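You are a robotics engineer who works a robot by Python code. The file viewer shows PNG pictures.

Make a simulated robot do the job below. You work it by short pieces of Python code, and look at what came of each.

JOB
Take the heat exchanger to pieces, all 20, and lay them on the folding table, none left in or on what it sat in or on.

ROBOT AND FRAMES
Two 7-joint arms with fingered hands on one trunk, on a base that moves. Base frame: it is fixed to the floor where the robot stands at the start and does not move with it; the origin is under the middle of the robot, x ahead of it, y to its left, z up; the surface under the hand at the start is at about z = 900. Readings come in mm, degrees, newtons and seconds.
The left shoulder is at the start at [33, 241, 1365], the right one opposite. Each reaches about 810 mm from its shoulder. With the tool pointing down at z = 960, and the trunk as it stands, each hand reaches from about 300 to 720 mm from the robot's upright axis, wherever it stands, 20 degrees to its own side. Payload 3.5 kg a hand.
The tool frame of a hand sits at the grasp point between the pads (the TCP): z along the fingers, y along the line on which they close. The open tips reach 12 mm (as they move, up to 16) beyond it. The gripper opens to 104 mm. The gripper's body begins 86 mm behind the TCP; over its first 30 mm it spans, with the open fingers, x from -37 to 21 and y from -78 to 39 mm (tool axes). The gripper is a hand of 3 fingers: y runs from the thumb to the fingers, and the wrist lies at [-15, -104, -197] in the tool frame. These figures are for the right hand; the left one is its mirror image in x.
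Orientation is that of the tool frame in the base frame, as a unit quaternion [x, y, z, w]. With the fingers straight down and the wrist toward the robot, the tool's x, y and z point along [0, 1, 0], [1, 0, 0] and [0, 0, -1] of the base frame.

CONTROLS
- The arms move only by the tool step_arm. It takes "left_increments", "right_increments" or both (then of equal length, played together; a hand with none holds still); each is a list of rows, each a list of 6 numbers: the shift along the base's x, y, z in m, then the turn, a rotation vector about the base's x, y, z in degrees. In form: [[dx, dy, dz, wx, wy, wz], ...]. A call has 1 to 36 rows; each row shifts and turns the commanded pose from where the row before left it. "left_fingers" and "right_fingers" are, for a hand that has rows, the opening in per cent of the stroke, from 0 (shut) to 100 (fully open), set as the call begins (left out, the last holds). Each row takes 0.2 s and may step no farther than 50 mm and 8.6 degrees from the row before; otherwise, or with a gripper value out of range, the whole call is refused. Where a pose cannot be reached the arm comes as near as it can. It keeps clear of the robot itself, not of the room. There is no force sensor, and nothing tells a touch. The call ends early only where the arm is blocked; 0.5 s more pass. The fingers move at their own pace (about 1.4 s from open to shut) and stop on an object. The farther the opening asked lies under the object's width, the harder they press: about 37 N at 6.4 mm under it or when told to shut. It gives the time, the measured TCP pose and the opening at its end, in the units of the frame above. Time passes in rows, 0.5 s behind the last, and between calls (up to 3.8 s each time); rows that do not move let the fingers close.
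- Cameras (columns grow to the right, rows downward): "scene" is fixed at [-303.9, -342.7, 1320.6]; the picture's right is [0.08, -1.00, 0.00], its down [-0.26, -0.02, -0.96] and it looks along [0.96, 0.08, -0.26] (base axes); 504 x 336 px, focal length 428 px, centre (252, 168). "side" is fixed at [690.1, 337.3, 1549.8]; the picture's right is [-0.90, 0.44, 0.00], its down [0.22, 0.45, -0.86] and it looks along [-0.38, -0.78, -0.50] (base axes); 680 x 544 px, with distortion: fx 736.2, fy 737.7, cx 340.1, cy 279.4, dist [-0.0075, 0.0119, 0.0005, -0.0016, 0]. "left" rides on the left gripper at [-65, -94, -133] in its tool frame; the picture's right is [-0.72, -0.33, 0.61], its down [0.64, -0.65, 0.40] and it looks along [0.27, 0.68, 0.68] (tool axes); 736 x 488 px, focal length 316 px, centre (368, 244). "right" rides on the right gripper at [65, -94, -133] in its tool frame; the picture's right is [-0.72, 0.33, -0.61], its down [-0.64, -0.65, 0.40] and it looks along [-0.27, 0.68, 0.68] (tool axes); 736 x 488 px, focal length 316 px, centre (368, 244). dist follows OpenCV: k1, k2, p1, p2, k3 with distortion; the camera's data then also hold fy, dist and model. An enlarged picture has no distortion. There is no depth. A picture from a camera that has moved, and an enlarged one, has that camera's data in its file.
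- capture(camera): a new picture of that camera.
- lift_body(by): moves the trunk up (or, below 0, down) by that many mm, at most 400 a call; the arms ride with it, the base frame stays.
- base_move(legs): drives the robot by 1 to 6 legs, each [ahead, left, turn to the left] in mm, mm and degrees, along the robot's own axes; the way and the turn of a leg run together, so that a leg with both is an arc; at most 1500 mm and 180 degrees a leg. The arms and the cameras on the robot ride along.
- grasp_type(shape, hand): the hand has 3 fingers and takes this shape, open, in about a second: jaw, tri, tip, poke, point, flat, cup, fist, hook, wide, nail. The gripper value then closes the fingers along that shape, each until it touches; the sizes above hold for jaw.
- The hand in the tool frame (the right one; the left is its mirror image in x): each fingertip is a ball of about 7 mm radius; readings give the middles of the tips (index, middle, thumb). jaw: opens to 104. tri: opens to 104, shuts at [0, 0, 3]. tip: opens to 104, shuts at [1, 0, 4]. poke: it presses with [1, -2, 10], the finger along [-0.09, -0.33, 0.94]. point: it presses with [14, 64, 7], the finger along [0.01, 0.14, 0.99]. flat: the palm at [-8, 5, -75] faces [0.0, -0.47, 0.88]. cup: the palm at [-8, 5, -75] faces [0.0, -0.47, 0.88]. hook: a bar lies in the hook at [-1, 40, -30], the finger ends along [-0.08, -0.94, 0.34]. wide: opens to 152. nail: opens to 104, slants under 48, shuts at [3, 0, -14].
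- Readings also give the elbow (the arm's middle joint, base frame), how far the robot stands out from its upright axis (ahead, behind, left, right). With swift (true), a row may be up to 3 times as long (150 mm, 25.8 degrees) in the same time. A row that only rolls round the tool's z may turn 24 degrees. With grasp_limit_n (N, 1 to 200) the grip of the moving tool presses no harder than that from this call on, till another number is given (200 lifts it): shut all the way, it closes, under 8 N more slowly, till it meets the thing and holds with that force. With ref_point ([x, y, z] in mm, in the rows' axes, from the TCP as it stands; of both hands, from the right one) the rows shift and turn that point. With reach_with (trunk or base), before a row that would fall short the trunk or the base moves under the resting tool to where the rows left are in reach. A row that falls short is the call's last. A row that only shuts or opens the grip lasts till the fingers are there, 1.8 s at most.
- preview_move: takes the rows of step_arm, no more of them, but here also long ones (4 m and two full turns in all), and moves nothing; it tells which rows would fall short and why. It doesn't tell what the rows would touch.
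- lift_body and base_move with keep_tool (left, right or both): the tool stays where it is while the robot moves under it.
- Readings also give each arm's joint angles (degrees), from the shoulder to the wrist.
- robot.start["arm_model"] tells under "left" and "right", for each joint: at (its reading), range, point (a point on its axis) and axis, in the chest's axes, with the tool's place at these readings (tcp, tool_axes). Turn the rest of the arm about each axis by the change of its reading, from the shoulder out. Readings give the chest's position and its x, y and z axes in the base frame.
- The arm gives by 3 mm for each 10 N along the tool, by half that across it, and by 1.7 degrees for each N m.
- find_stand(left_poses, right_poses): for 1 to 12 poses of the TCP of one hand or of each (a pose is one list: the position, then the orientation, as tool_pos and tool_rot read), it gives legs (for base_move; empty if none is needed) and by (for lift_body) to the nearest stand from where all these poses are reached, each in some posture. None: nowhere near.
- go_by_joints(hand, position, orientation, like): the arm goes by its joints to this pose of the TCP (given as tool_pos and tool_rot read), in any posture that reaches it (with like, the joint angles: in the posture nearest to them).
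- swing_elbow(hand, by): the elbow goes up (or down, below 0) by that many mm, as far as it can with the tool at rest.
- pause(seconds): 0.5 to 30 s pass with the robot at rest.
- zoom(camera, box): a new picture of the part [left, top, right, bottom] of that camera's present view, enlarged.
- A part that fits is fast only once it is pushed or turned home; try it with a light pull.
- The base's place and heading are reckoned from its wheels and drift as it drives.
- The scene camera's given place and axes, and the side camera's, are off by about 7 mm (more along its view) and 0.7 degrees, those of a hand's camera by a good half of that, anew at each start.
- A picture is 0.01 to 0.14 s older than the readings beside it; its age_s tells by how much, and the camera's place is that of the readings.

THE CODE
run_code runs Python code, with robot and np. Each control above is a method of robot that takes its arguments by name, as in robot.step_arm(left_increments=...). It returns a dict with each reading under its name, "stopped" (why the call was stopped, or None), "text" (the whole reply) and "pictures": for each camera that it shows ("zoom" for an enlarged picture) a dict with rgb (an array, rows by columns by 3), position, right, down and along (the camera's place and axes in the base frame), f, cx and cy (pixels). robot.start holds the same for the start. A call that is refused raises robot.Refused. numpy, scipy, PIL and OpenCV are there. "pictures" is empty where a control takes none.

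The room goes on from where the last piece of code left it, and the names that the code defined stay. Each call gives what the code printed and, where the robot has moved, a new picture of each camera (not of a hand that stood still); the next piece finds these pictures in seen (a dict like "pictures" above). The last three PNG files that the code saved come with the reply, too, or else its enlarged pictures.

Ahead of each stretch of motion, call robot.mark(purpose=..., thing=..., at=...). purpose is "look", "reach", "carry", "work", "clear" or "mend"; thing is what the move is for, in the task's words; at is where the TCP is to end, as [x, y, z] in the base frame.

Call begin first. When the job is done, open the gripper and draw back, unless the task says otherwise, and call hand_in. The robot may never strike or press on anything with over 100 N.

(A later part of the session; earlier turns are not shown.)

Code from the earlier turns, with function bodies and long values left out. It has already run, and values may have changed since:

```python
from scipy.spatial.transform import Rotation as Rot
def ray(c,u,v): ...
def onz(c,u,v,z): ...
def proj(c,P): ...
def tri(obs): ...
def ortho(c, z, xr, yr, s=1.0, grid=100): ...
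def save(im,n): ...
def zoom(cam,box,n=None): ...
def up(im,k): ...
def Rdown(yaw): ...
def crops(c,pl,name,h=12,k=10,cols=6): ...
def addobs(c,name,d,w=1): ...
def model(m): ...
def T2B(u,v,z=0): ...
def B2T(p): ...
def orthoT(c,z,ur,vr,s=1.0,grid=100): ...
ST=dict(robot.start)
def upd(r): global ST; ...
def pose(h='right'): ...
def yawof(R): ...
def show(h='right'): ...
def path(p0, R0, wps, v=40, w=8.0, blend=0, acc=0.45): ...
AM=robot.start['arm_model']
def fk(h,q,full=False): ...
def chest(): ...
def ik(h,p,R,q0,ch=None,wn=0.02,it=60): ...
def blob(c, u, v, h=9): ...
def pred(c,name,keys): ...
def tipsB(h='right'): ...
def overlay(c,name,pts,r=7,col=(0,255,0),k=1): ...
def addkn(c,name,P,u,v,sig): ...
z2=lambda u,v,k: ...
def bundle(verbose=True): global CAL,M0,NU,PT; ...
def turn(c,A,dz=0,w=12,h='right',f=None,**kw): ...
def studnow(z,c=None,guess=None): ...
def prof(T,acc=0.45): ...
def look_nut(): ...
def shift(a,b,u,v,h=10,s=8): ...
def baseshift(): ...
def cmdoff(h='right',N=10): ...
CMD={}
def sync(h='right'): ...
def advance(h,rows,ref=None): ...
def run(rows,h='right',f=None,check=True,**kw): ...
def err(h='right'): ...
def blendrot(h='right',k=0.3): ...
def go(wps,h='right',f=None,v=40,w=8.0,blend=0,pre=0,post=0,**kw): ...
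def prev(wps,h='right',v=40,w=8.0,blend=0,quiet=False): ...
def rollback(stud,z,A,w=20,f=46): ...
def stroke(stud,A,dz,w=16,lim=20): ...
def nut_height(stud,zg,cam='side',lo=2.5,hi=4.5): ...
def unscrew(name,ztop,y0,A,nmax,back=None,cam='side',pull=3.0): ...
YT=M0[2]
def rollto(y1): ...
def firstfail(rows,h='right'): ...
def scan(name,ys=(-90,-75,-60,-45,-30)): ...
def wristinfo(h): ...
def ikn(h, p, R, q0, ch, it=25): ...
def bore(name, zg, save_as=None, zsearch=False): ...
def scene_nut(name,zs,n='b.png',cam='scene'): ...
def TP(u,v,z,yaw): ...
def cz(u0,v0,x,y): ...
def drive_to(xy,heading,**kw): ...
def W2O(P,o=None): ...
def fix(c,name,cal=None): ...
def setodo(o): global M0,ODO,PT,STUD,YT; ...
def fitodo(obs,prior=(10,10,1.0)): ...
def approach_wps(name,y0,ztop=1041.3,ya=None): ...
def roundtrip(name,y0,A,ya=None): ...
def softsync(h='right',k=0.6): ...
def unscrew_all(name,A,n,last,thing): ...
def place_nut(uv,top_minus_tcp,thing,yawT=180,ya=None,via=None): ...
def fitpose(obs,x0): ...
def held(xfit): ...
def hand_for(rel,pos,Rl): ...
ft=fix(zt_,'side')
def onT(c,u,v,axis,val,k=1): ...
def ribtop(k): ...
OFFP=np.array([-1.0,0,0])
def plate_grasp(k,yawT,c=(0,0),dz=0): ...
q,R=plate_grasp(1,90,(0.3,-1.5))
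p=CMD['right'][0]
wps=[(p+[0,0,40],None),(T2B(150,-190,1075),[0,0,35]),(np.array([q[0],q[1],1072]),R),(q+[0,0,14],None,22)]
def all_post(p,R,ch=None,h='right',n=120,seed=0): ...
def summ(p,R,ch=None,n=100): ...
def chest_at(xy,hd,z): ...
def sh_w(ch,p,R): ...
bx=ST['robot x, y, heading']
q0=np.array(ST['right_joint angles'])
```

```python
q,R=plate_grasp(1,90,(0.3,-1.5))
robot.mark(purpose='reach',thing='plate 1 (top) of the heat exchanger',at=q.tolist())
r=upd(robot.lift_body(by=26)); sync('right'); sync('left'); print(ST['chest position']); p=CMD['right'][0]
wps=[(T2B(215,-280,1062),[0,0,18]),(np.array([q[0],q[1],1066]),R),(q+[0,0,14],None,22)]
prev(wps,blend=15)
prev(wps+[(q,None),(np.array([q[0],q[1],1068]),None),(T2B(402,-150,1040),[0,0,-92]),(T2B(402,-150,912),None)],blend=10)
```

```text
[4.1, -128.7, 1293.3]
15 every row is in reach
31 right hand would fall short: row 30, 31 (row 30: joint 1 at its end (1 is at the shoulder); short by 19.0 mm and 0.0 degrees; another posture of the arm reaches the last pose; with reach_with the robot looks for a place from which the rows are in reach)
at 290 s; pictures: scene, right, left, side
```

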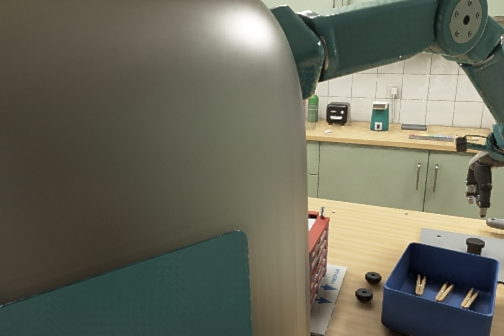

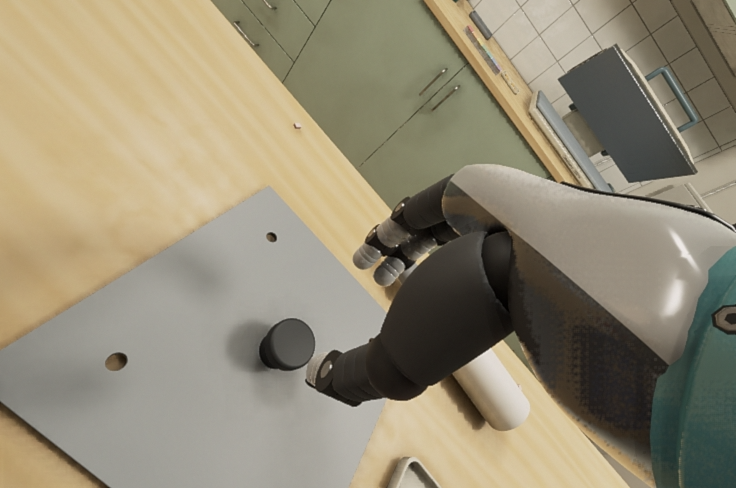

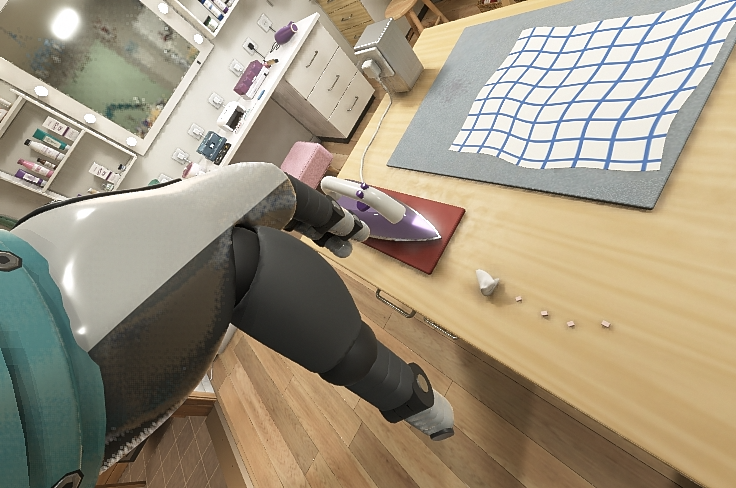

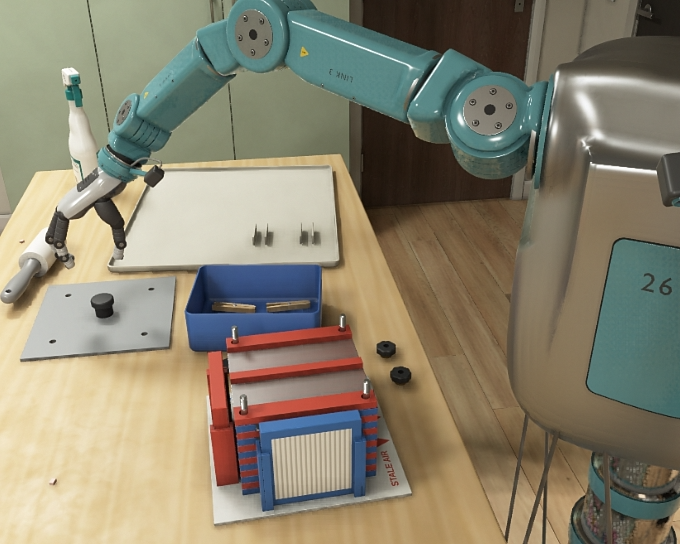

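```python
go(wps,blend=15,f=28); show(); print(err())
za=zoom('right',[200,180,480,420],'a.png'); zb=zoom('side',[240,320,340,400],'b.png')
```

```text
right t 292.9 p [ 412.2 -327.9 1033.7] T [  -0.8   -1.7 1033.7] yaw 73.9 z [ -0.3  -0.2 -57.3] open 29.6 tips [[6.1, 20.3, 4.4], [-11.5, 22.2, 3.5], [-0.4, -21.9, 2.4]] q [30.6, 137.4, -86.1, 137.8, 14.8, 17.2, 53.2] elb [282.3, -509.2, 1476.7]
(array([-0.2, -0.1, -1.4]), array([-0.2,  0.3,  0.1]))
at 293 s; pictures: scene, right, side, a.png, b.png
```

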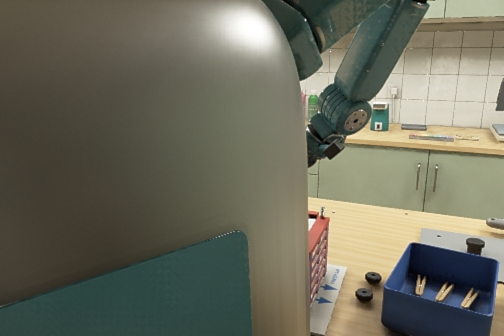

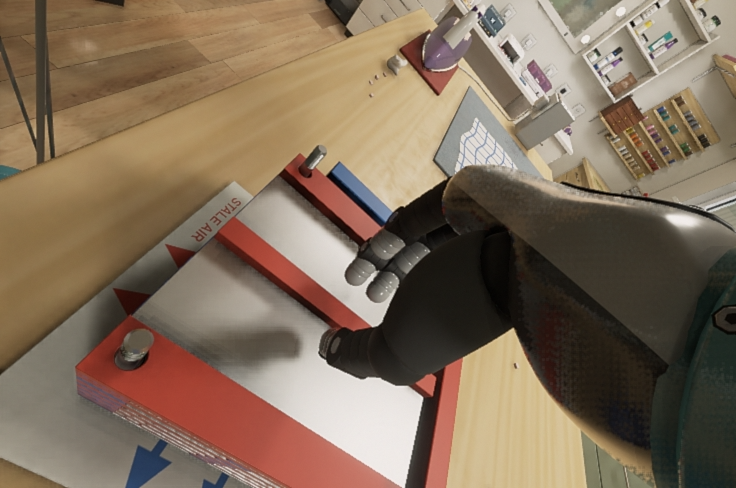

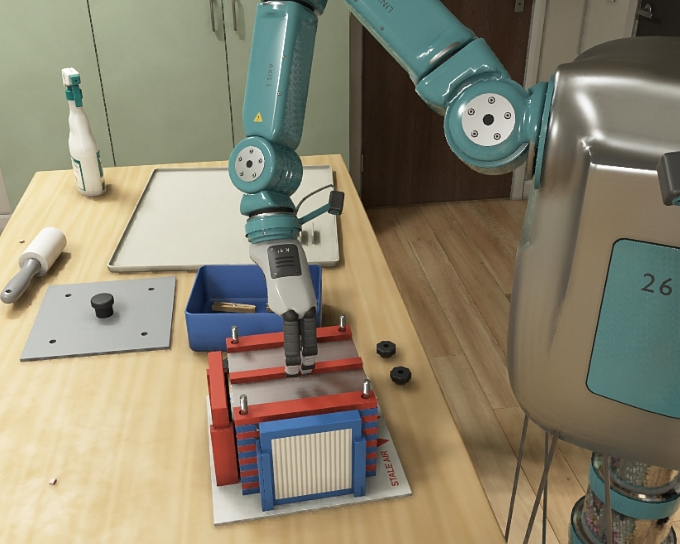

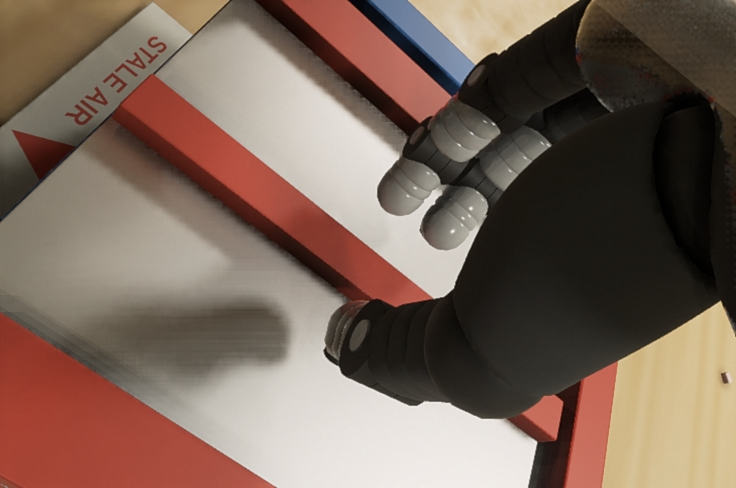

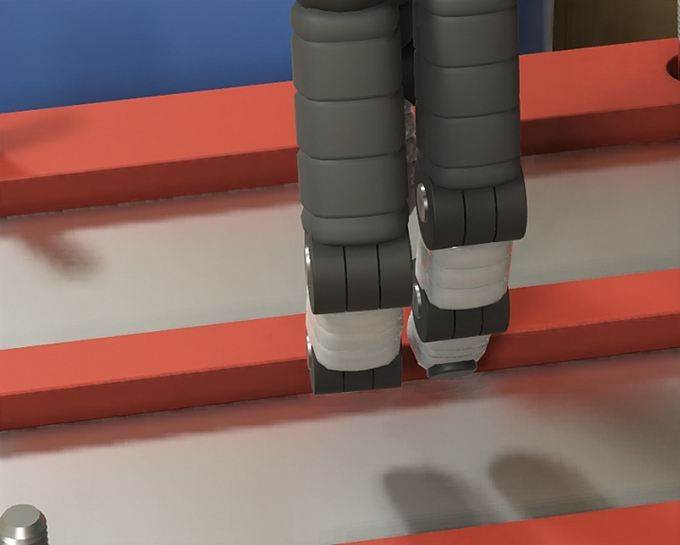

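```python
fa=fix(za,'right')
for a,b in [((153,75),(782,236)),((122,103),(774,215)),((557,398),(279,294))]:
    P,e=tri([(fa,*a),(ft,*z2(*b,1.6))]); print(B2T(P),e)
print('foot',onT(fa,112,116,0,-80),onT(fa,122,103,0,-80),onT(fa,153,75,0,-80),onT(fa,163,66,0,-80))
q,R=plate_grasp(1,90,(0.3,-1.5),dz=0.5)
go([(q,R)],v=10); show(); print(err())
run([[0]*6],f=0,grasp_limit_n=22); show(); print(err())
za=zoom('right',[280,230,440,410],'a.png'); zb=zoom('side',[260,340,340,404],'b.png')
```

```text
[ -79.1    5.1 1019.5] [0.1, 0.1]
[ -79.3   -6.7 1019.3] [0.2, 0.2]
[  79.2    5.4 1019.3] [1.8, 1.8]
foot [ -80.    -5.1 1008.6] [ -80.    -3.7 1014.3] [ -80.    10.3 1011.7] [ -80.    15.3 1010.7]
right t 293.8 p [ 412.1 -328.3 1022.7] T [  -0.8   -2.1 1022.7] yaw 73.8 z [ -0.3  -0.2 -57.3] open 29.6 tips [[6.1, 20.3, 4.4], [-11.5, 22.2, 3.5], [0.2, -22.5, 3.1]] q [31.9, 135.0, -87.9, 137.0, 14.7, 15.5, 51.9] elb [290.7, -514.5, 1462.0]
(array([-0.3, -0.5,  1.1]), array([-0.2,  0.3, -0. ]))
right t 294.5 p [ 411.9 -327.8 1022.9] T [  -1.1   -1.6 1022.9] yaw 73.8 z [ -0.1  -0.1 -57.3] open 15.4 tips [[5.8, 14.4, 4.0], [-11.1, 14.1, 4.0], [1.2, -16.2, 3.3]] q [31.9, 135.0, -87.9, 137.1, 14.7, 15.6, 52.0] elb [290.7, -514.5, 1462.0]
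(array([-0.5, -0. ,  1.3]), array([-0.1,  0.1, -0. ]))
at 295 s; pictures: scene, right, side, a.png, b.png
```

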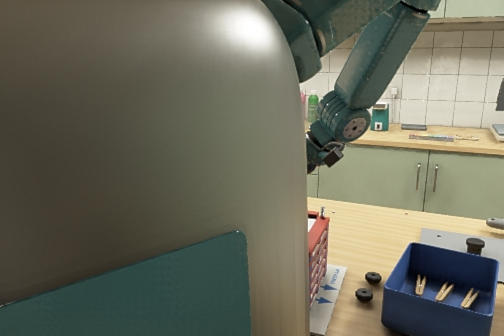

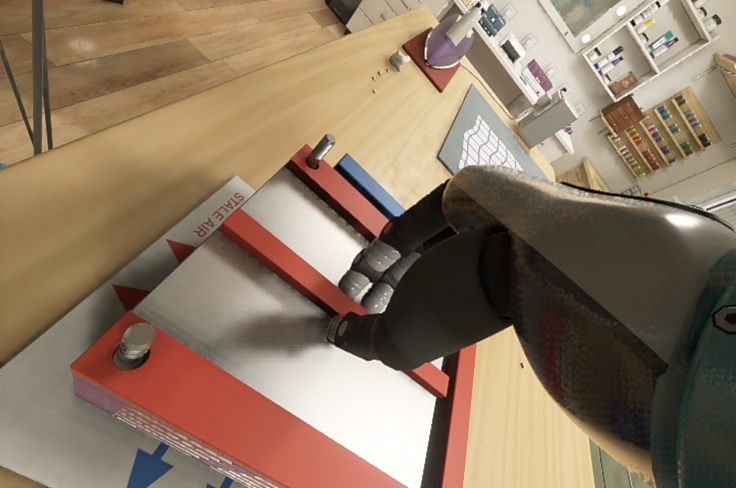

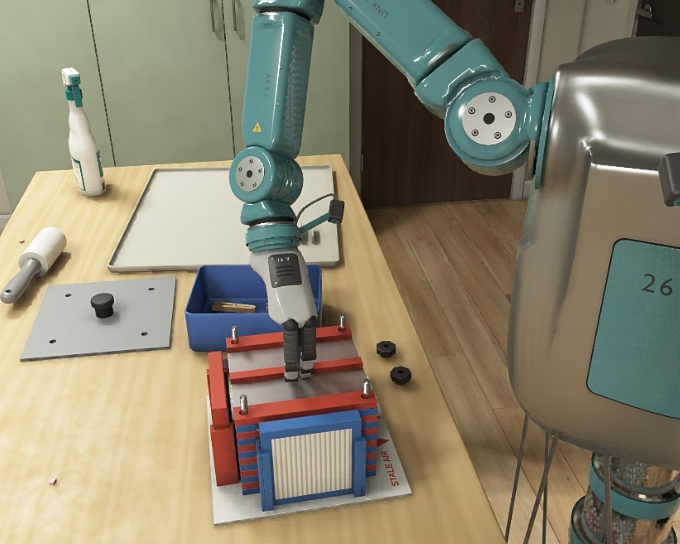

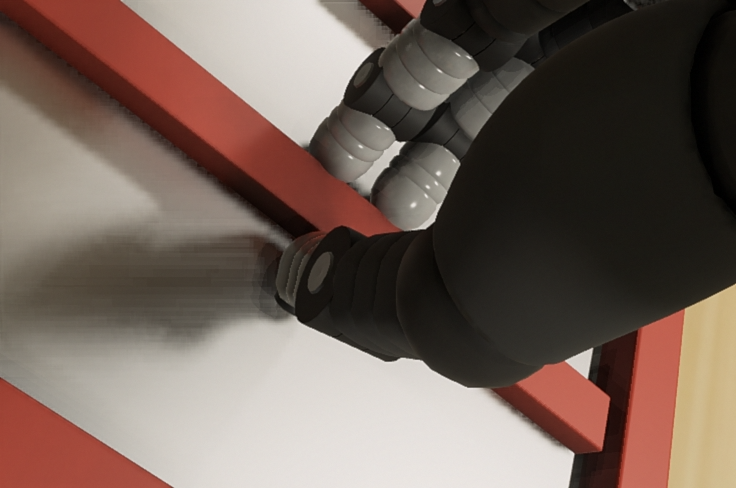

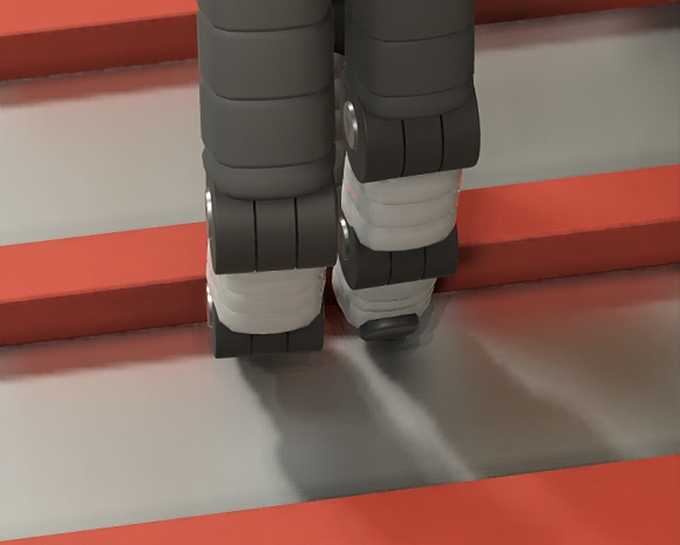

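```python
r=run([[0]*6]*2,f=0); show(); print(err()); print([l for l in r['text'].split('\n') if not l.startswith(('left','right_','chest'))])
za=zoom('right',[300,250,400,360],'a.png')
```

```text
right t 295.4 p [ 410.8 -325.8 1023.9] T [  -2.7   -0.  1023.9] yaw 74.0 z [ -0.2  -0.1 -57.3] open 8.4 tips [[1.6, 11.1, 4.3], [-10.7, 10.5, 3.5], [-1.0, -9.1, 2.5]] q [31.8, 134.9, -87.7, 137.2, 14.7, 15.5, 52.0] elb [287.2, -515.9, 1464.4]
(array([-1.6,  2. ,  2.3]), array([-0.1,  0.2,  0.2]))
['clock: 295.4', "right joints allow a turn about the tool's z of: [20.0, -190.0]", 'trunk travel left (down, up): [-388.0, 366.0]', 'robot x, y, heading: [-14.1, -145.0, 44.4]', 'stands out: [606.0, 240.0, 300.0, 547.0]']
at 295 s; pictures: scene, side, a.png
```

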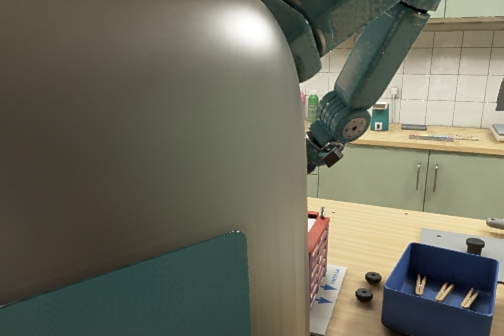

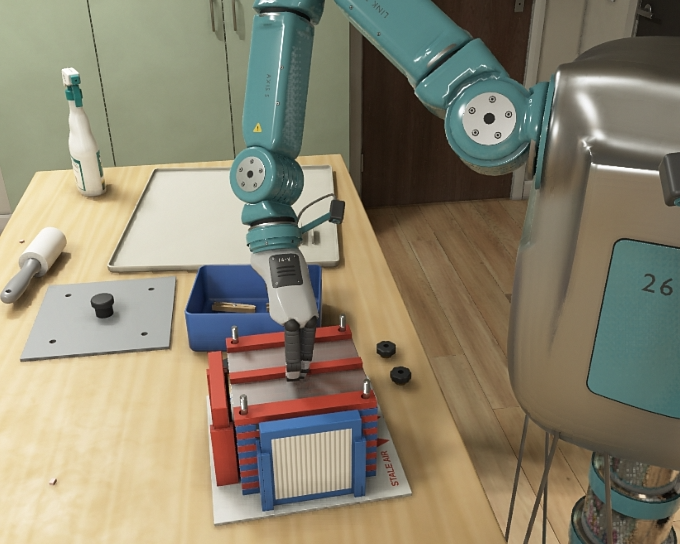

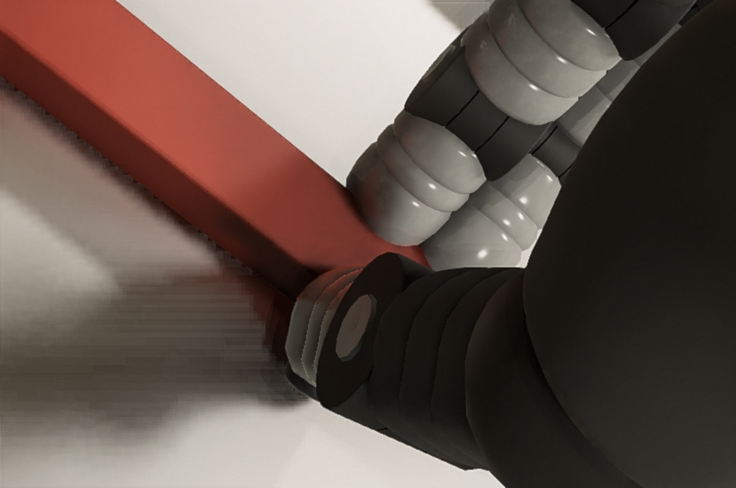

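```python
robot.mark(purpose='carry',thing='plate 1 of the heat exchanger',at=T2B(402,-150,913).tolist())
p=CMD['right'][0]; go([(p+[0,0,13],None)],v=7); show(); print(err())
za=zoom('right',[300,250,400,360],'a.png'); zb=zoom('side',[200,300,400,460],'b.png')
```

```text
right t 296.7 p [ 412.9 -327.7 1034.3] T [  -0.2   -1.3 1034.3] yaw 73.8 z [ -0.3  -0.2 -57.3] open 0.1 tips [[6.8, 6.6, 3.6], [-11.3, 6.2, 4.1], [0.2, -5.7, 2.8]] q [30.4, 137.5, -85.9, 137.7, 15.1, 17.3, 53.1] elb [280.0, -509.9, 1474.5]
(array([ 0.5,  0.1, -0.3]), array([-0.2,  0.3, -0. ]))
at 297 s; pictures: scene, right, side, a.png, b.png
```

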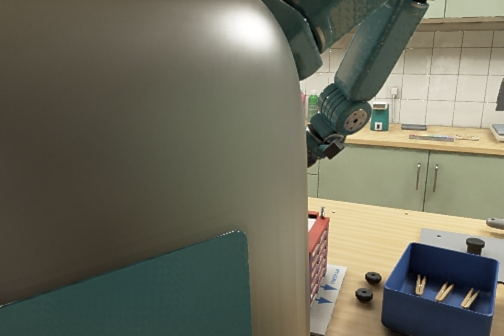

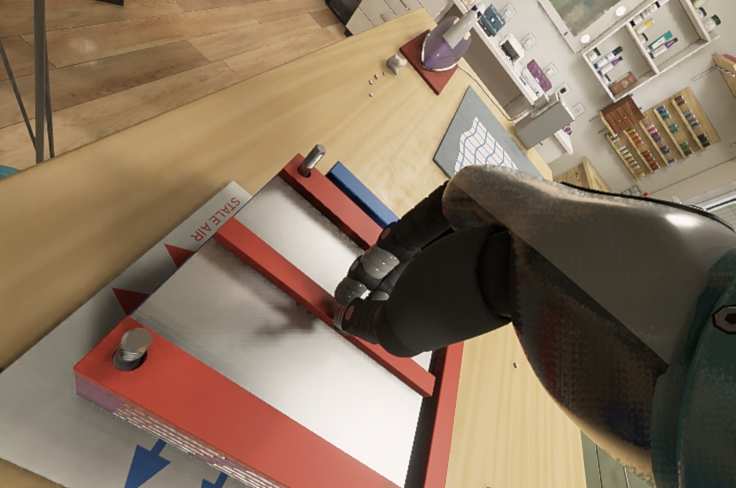

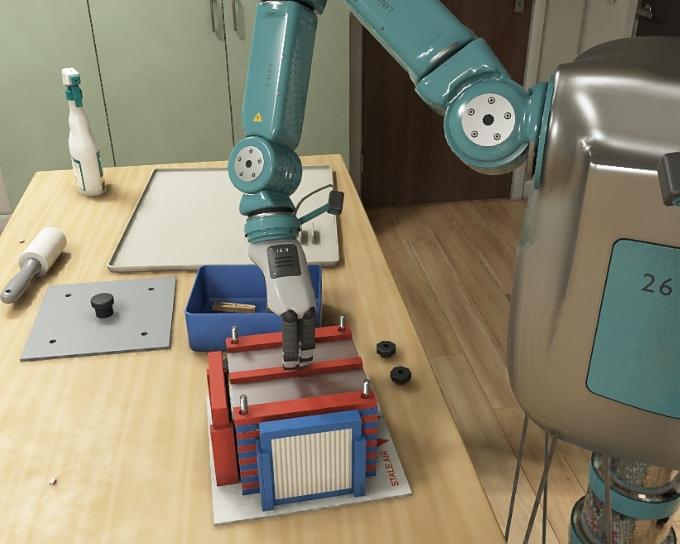

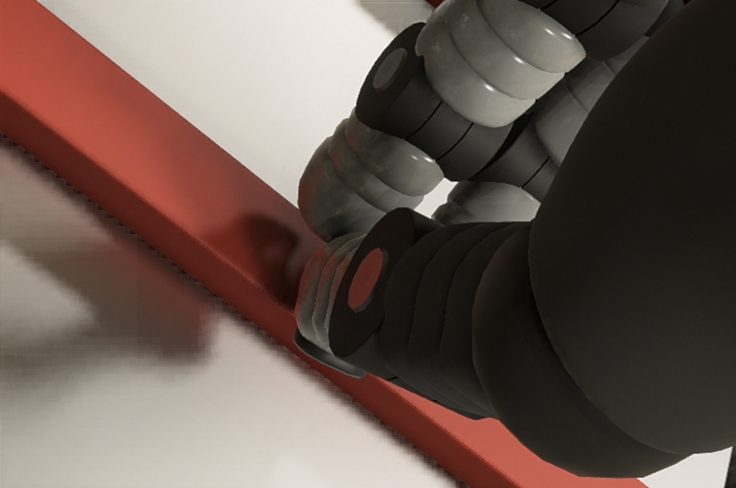

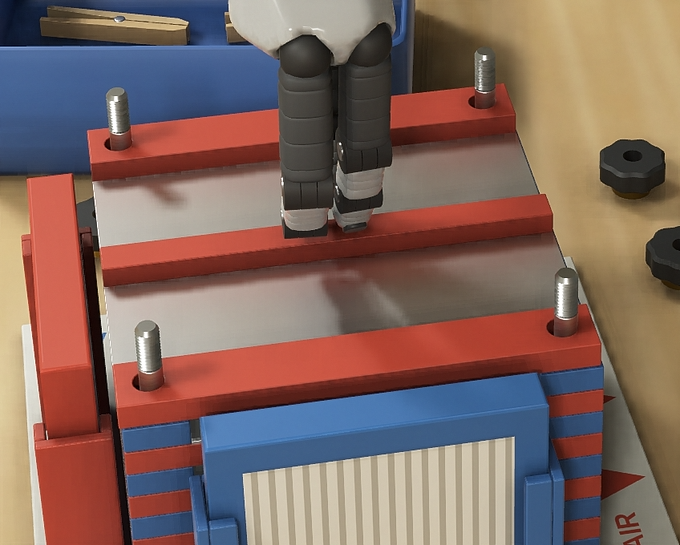

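```python
robot.mark(purpose='mend',thing='plate 1: take the nail pinch',at=(CMD['right'][0]+[0,0,10]).tolist())
p=CMD['right'][0]; go([(p+[0,0,10],None)],v=12)
r=upd(robot.grasp_type(shape='nail',hand='right')); show()
run([[0]*6]*3,f=26); show(); print(err())
za=zoom('right',[300,220,440,380],'a.png'); zb=zoom('side',[255,310,345,400],'b.png')
save(overlay(za,'right',tipsB()),'a.png');save(overlay(zb,'side',tipsB()),'b.png')
```

```text
right t 298.5 p [ 411.4 -327.  1044.3] T [  -1.8   -1.  1044.3] yaw 73.8 z [ -0.3  -0.2 -57.3] open 98.3 tips [[0.6, 54.6, 3.5], [-8.8, -3.4, -46.1], [-0.2, -50.8, 3.9]] q [29.6, 139.5, -84.6, 138.1, 15.3, 18.8, 54.0] elb [277.6, -505.5, 1483.6]
right t 300.7 p [ 411.5 -327.  1044.3] T [  -1.7   -1.  1044.3] yaw 73.8 z [ -0.3  -0.2 -57.3] open 27.7 tips [[2.2, 21.4, -14.0], [-9.9, -3.5, -48.5], [1.6, -21.2, -14.5]] q [29.6, 139.5, -84.6, 138.1, 15.3, 18.8, 54.0] elb [277.6, -505.5, 1483.6]
(array([-0.9,  0.8, -0.3]), array([-0.2,  0.3, -0. ]))
at 301 s; pictures: scene, right, side, a.png, b.png
```

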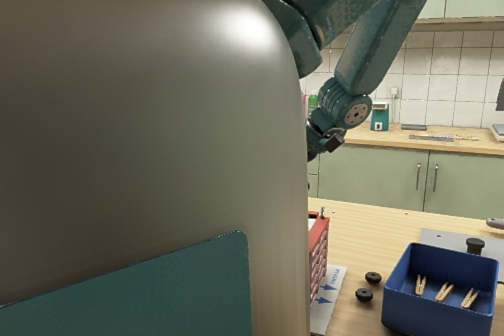

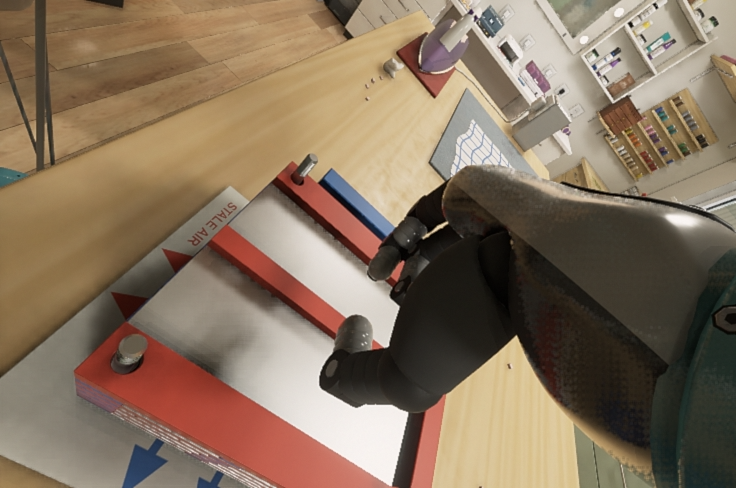

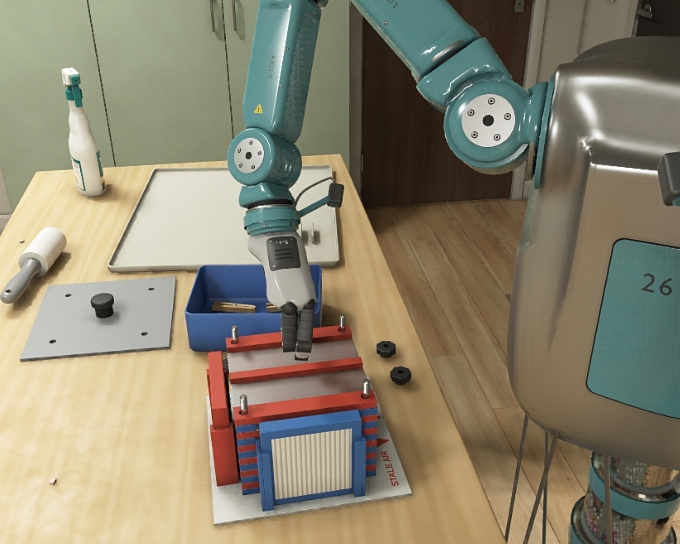

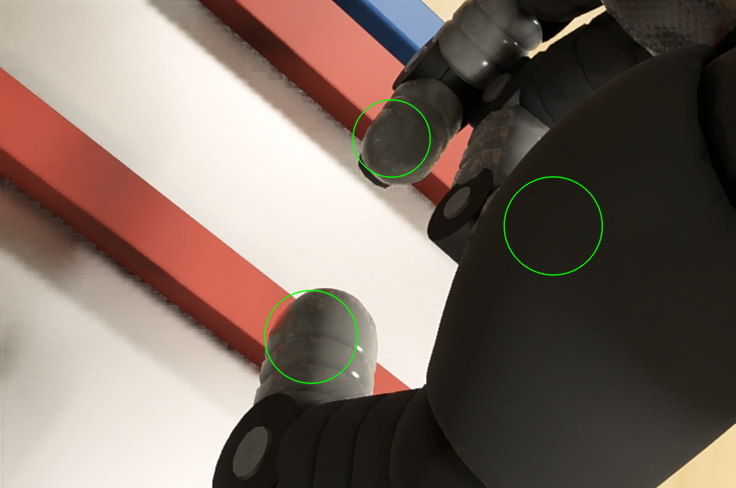

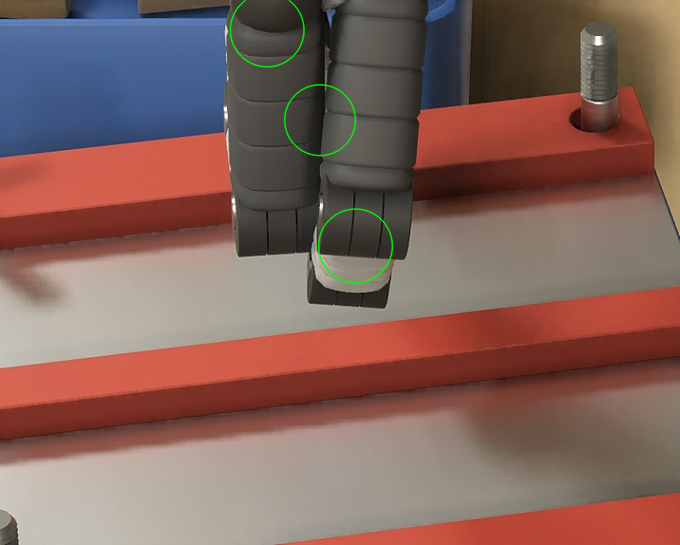

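```python
def ribtop(k): return 1019.2-9.55*(k-1)
OFFN=np.array([2.5,0,0])
def plate_grasp(k,yawT,c=(0,0),dz=0):
    R=Rdown(YT+yawT); return T2B(c[0],c[1],ribtop(k)-8+7.0-14+dz)-R.apply(OFFN),R
q,R=plate_grasp(1,90,(0.3,-0.8))
robot.mark(purpose='reach',thing='plate 1 (top) of the heat exchanger',at=q.tolist())
go([(q+[0,0,10],R,16),(q,None,7)]); show(); print(err())
za=zoom('right',[320,240,440,380]); save((255*(za['rgb']/255.)**0.6).astype(np.uint8),'a.png')
zb=zoom('side',[265,345,335,401],'b.png')
```

```text
right t 302.0 p [ 415.4 -328.  1004.3] T [   2.3   -0.9 1004.3] yaw 73.8 z [ -0.3  -0.2 -57.3] open 28.0 tips [[2.2, 21.4, -14.0], [-9.9, -3.5, -48.5], [1.8, -22.0, -15.2]] q [33.5, 131.0, -90.1, 135.3, 14.8, 13.4, 50.1] elb [298.0, -521.3, 1446.0]
(array([-0.5,  0.1,  0.1]), array([-0.2,  0.3, -0. ]))
at 302 s; pictures: scene, right, side, a.png, b.png
```

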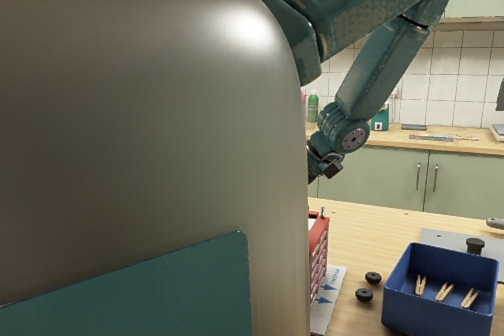

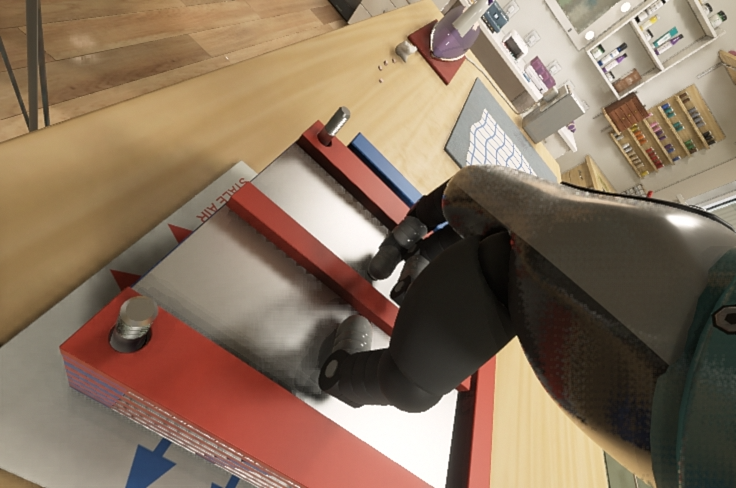

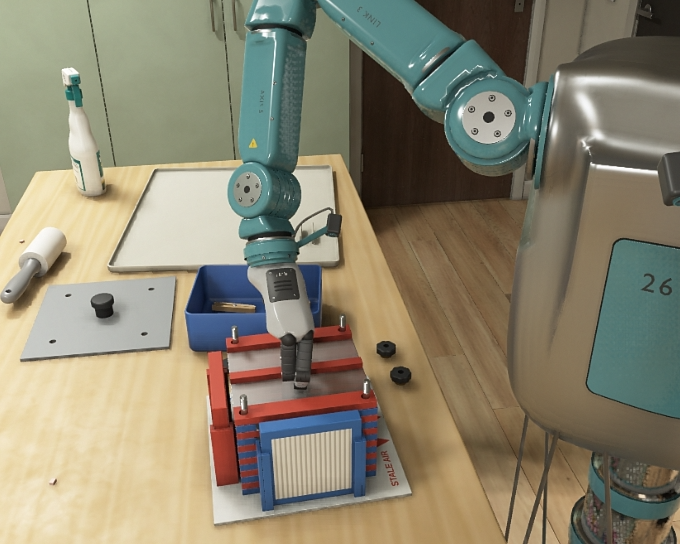

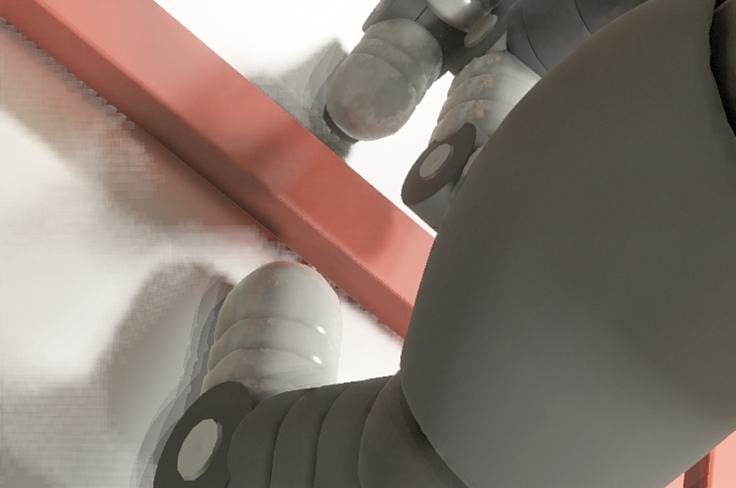

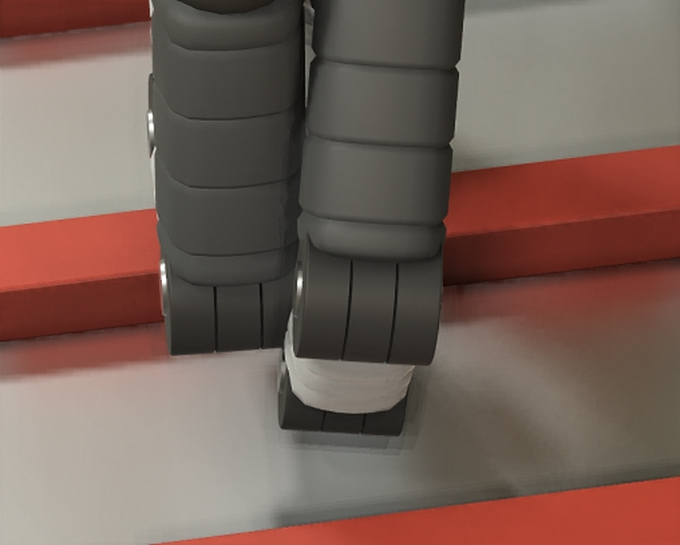

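```python
run([[0,0,-0.0015,0,0,0],[0]*6]); print(err())
run([[0]*6]*4,f=0,grasp_limit_n=15); show(); print(err())
za=zoom('right',[320,240,440,380]); save((255*(za['rgb']/255.)**0.6).astype(np.uint8),'a.png')
robot.mark(purpose='carry',thing='plate 1 of the heat exchanger',at=T2B(402,-150,896).tolist())
p=CMD['right'][0]; go([(p+[0,0,13],None)],v=7); show(); print(err())
za=zoom('right',[320,240,440,380]); save((255*(za['rgb']/255.)**0.6).astype(np.uint8),'b.png'); zb=zoom('side',[200,300,400,460],'c.png')
```

```text
(array([-0.8,  0.1, -0.3]), array([-0.2,  0.3, -0. ]))
right t 304.9 p [ 417.1 -327.2 1003.6] T [   3.7    0.4 1003.6] yaw 73.8 z [ -0.1  -0.1 -57.3] open 8.5 tips [[4.4, 11.1, -12.8], [-9.2, -3.2, -56.1], [3.5, -12.5, -15.1]] q [33.5, 130.8, -89.9, 135.1, 14.9, 13.4, 50.2] elb [297.7, -522.8, 1445.9]
(array([1.2, 0.9, 0.9]), array([-0.1,  0.1, -0. ]))
right t 306.2 p [ 416.1 -329.7 1015. ] T [   3.4   -2.3 1015. ] yaw 73.8 z [ -0.3  -0.2 -57.3] open 2.8 tips [[4.7, 4.2, -15.3], [-8.6, -3.2, -59.3], [3.3, -6.4, -18.6]] q [31.9, 133.3, -88.1, 136.0, 15.1, 14.9, 51.2] elb [294.5, -519.1, 1456.2]
(array([ 0.2, -1.6, -0.7]), array([-0.2,  0.3, -0. ]))
at 306 s; pictures: scene, right, side, a.png, b.png, c.png
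```

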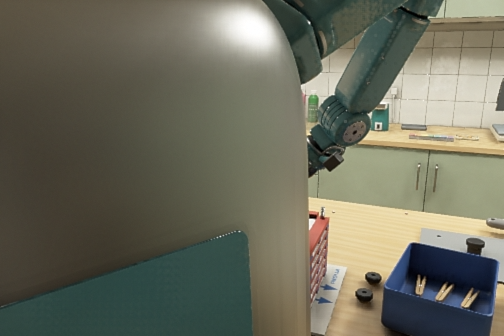

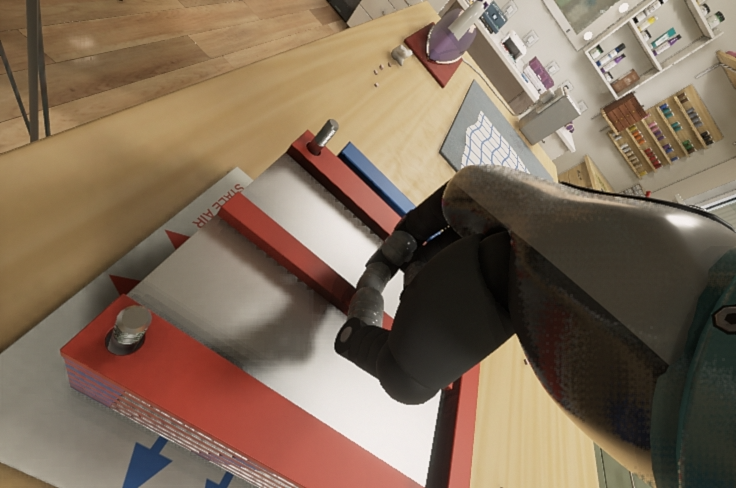

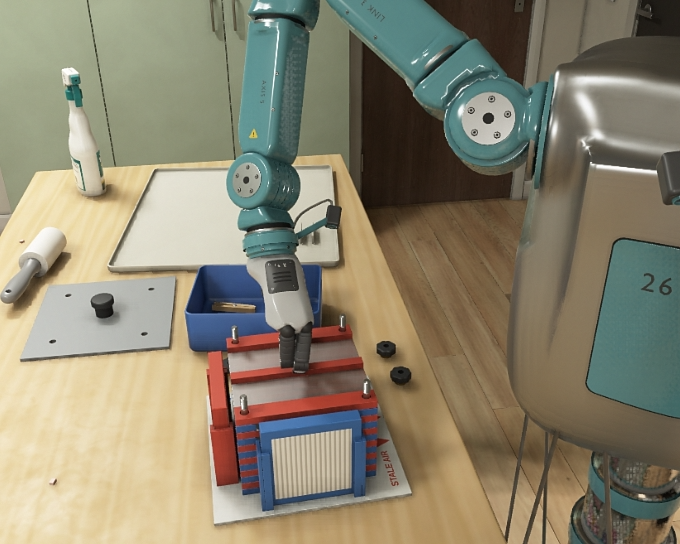

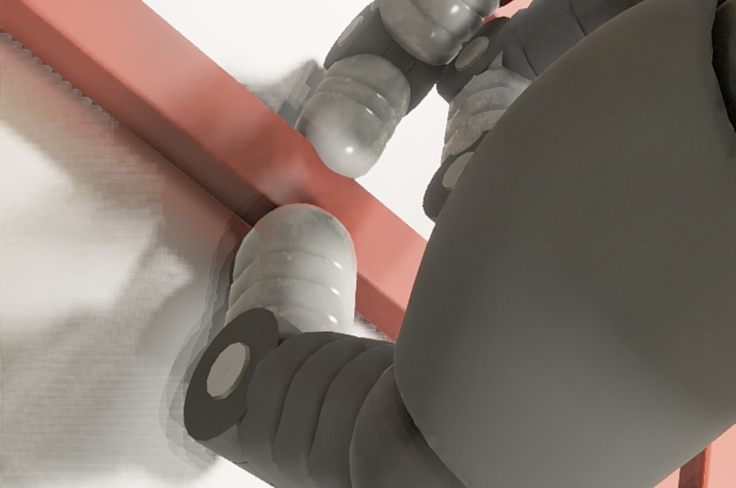

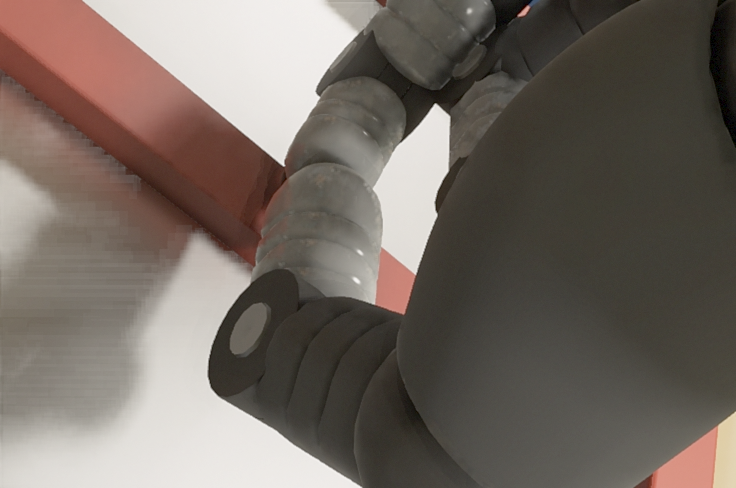

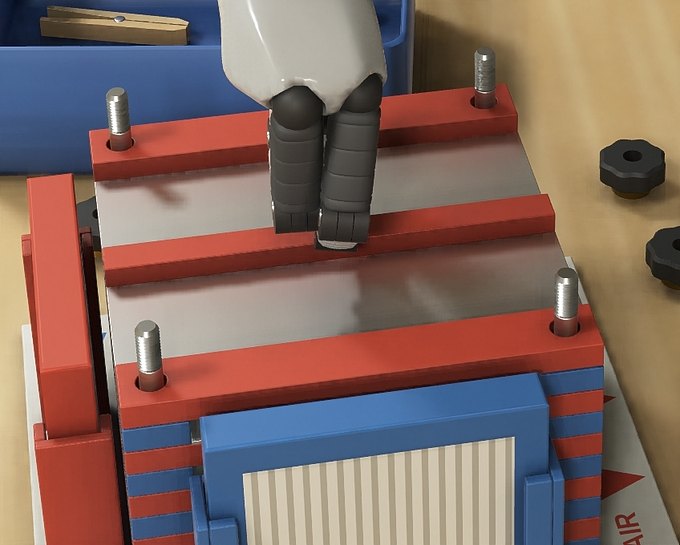

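```python
z1_=zoom('side',[205,345,265,393]); z2_=zoom('side',[335,335,395,383])
save(np.hstack([z1_['rgb'],z2_['rgb']]),'a.png')
z3_=zoom('right',[40,280,280,488]); save(up((255*(z3_['rgb']/255.)**0.7).astype(np.uint8),1.5),'b.png')
z4_=zoom('scene',[290,200,350,290]); save(up((255*(z4_['rgb']/255.)**0.7).astype(np.uint8),2),'c.png')
```

```text
at 306 s; pictures: a.png, b.png, c.png
```

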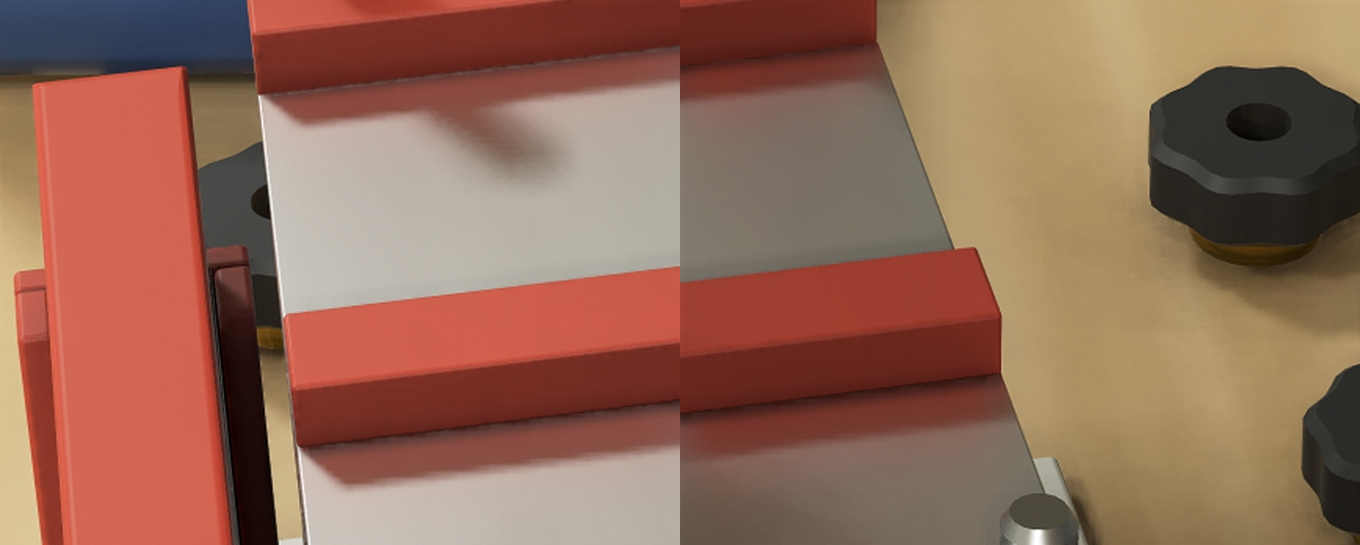

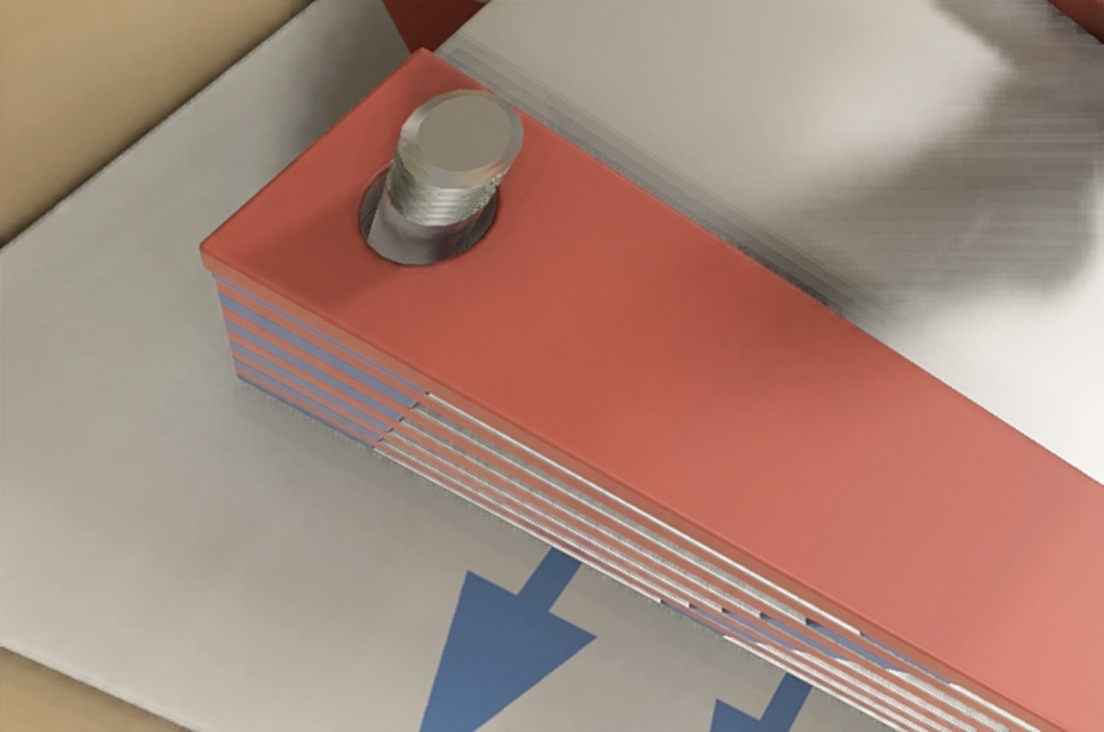

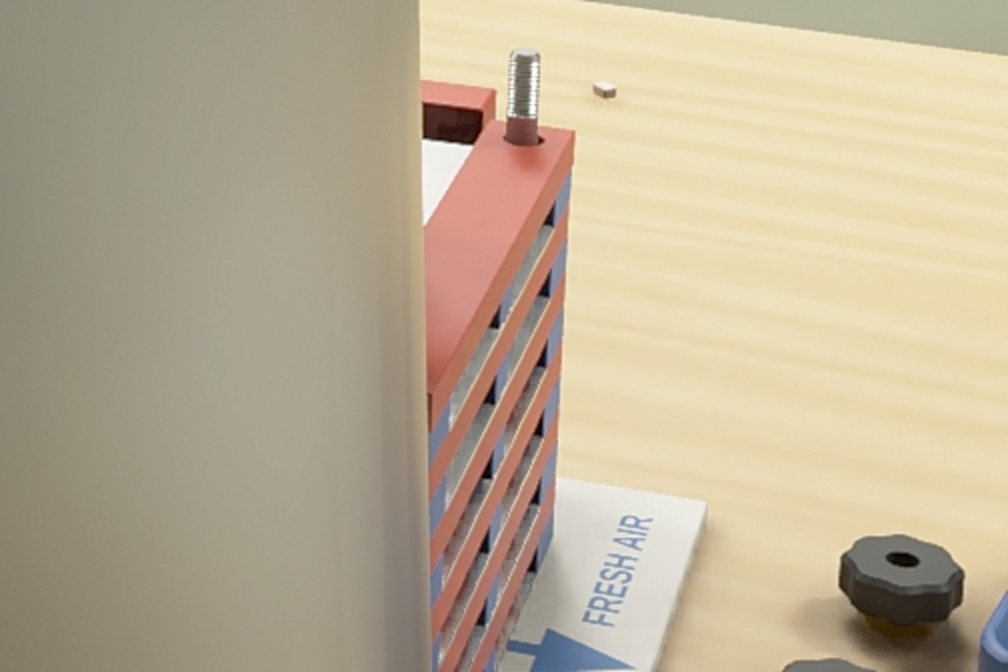

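```python
f1=fix(z1_,'side'); f2=fix(z2_,'side')
print(onT(f1,292,388,1,5.0),onT(f1,298,447,1,5.0),onT(f2,1000-680,315,1,5.0),onT(f2,1001-680,373,1,5.0))
print('top width',onT(f1,285,316,2,1019.2),onT(f1,292,388,2,1019.2),onT(f2,975-680,247,2,1019.2),onT(f2,320,315,2,1019.2))
def Rtilt(yaw,th): return Rdown(yaw)*Rot.from_rotvec([np.radians(th),0,0])
print(Rtilt(0,4).as_matrix())
def wide_grasp(k,yawT,c=(0,0),th=4.0,dz=0,bias=0.0):
    # thumb on the outer face, fingers behind the middle rib, resting on the sheet
    R=Rtilt(YT+yawT,-th); a=np.radians(yawT); e=np.array([np.cos(a),np.sin(a)]); ex=np.array([-np.sin(a),np.cos(a)])
    m=np.array(c)+e*(-37.0-bias)+ex*1.0
    zf=ribtop(k)-8.3+7+dz
    return T2B(m[0],m[1],zf-R.apply([0,50.5,3.7])[2]),R
q,R=wide_grasp(1,90,(0,-1.0)); print(B2T(q),[B2T(q+R.apply(t)) for t in ([6,50.5,3.7],[0,-50.5,2.3])])
p=CMD['right'][0]
prev([(p+[0,0,30],None),(q+[0,0,24],R),(q,None),(q+[0,0,50],None)])
```

```text
[  80.3    5.  1018.1] [  80.2    5.  1010.4] [ -79.5    5.  1018.7] [ -79.7    5.  1010.9]
top width [  80.2   -6.  1019.2] [  80.3    6.5 1019.2] [ -79.4   -6.9 1019.2] [ -79.4    5.7 1019.2]
[[ 0.   1.  -0.1]
 [ 1.   0.   0. ]
 [ 0.  -0.1 -1. ]]
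[  -1.   -38.  1018.1] [array([  -7. ,   12.6, 1017.9]), array([  -1. ,  -88.2, 1012.3])]
5 every row is in reach
at 306 s; pictures: scene, side
```

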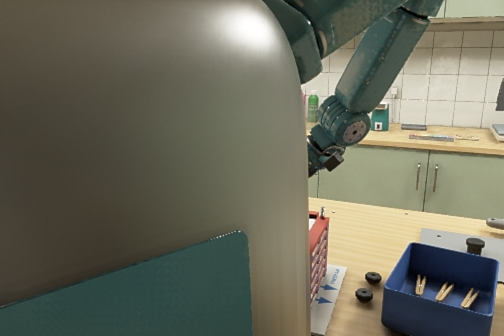

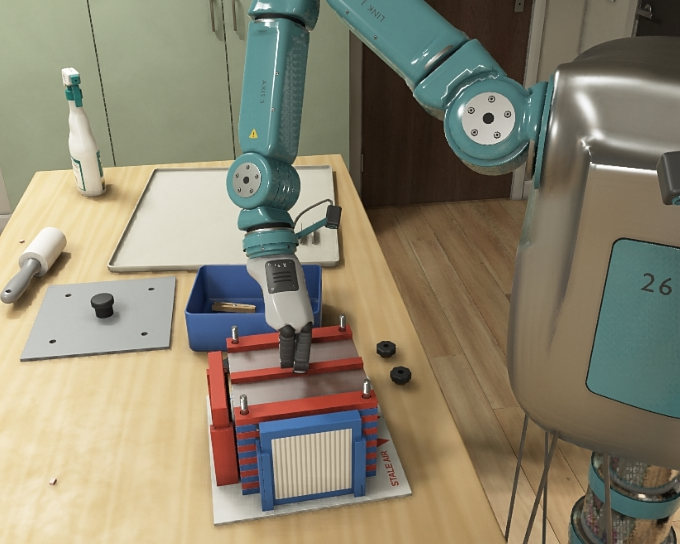

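```python
q,R=wide_grasp(1,90,(0,-1.0),th=4.5)
robot.mark(purpose='mend',thing='plate 1: grip anew across outer face and middle rib',at=q.tolist())
softsync(); go([(q+[0,0,24],R)],v=16,w=3)
r=upd(robot.grasp_type(shape='jaw',hand='right')); show()
go([(q+[0,0,6],R,12),(q+[0,0,-0.5],None,6)]); show(); print(err())
za=zoom('right',[200,170,480,440]); save((255*(za['rgb']/255.)**0.7).astype(np.uint8),'a.png')
z4_=zoom('scene',[285,175,365,255]); save(up((255*(z4_['rgb']/255.)**0.7).astype(np.uint8),2),'c.png')
```

```text
right t 308.6 p [ 400.2 -363.1 1041.9] T [  -2.5  -38.8 1041.9] yaw 73.9 z [  1.    3.9 -57.2] open 92.1 tips [[4.5, 50.2, 5.4], [-11.1, 48.4, 4.1], [0.5, -56.0, 2.4]] q [38.0, 141.5, -97.1, 133.3, 11.2, 28.1, 49.4] elb [247.5, -524.4, 1467.9]
right t 310.1 p [ 400.8 -363.  1017.8] T [  -2.   -38.5 1017.8] yaw 74.0 z [  1.1   4.  -57.1] open 98.2 tips [[6.4, 56.2, 3.9], [-11.0, 58.3, 3.8], [-0.3, -58.8, 2.1]] q [40.9, 137.2, -100.9, 131.9, 11.2, 25.1, 46.8] elb [254.6, -534.8, 1449.4]
(array([-1.1, -0.2,  0.7]), array([-0.3,  0.1,  0.2]))
at 310 s; pictures: scene, right, side, a.png, c.png
```

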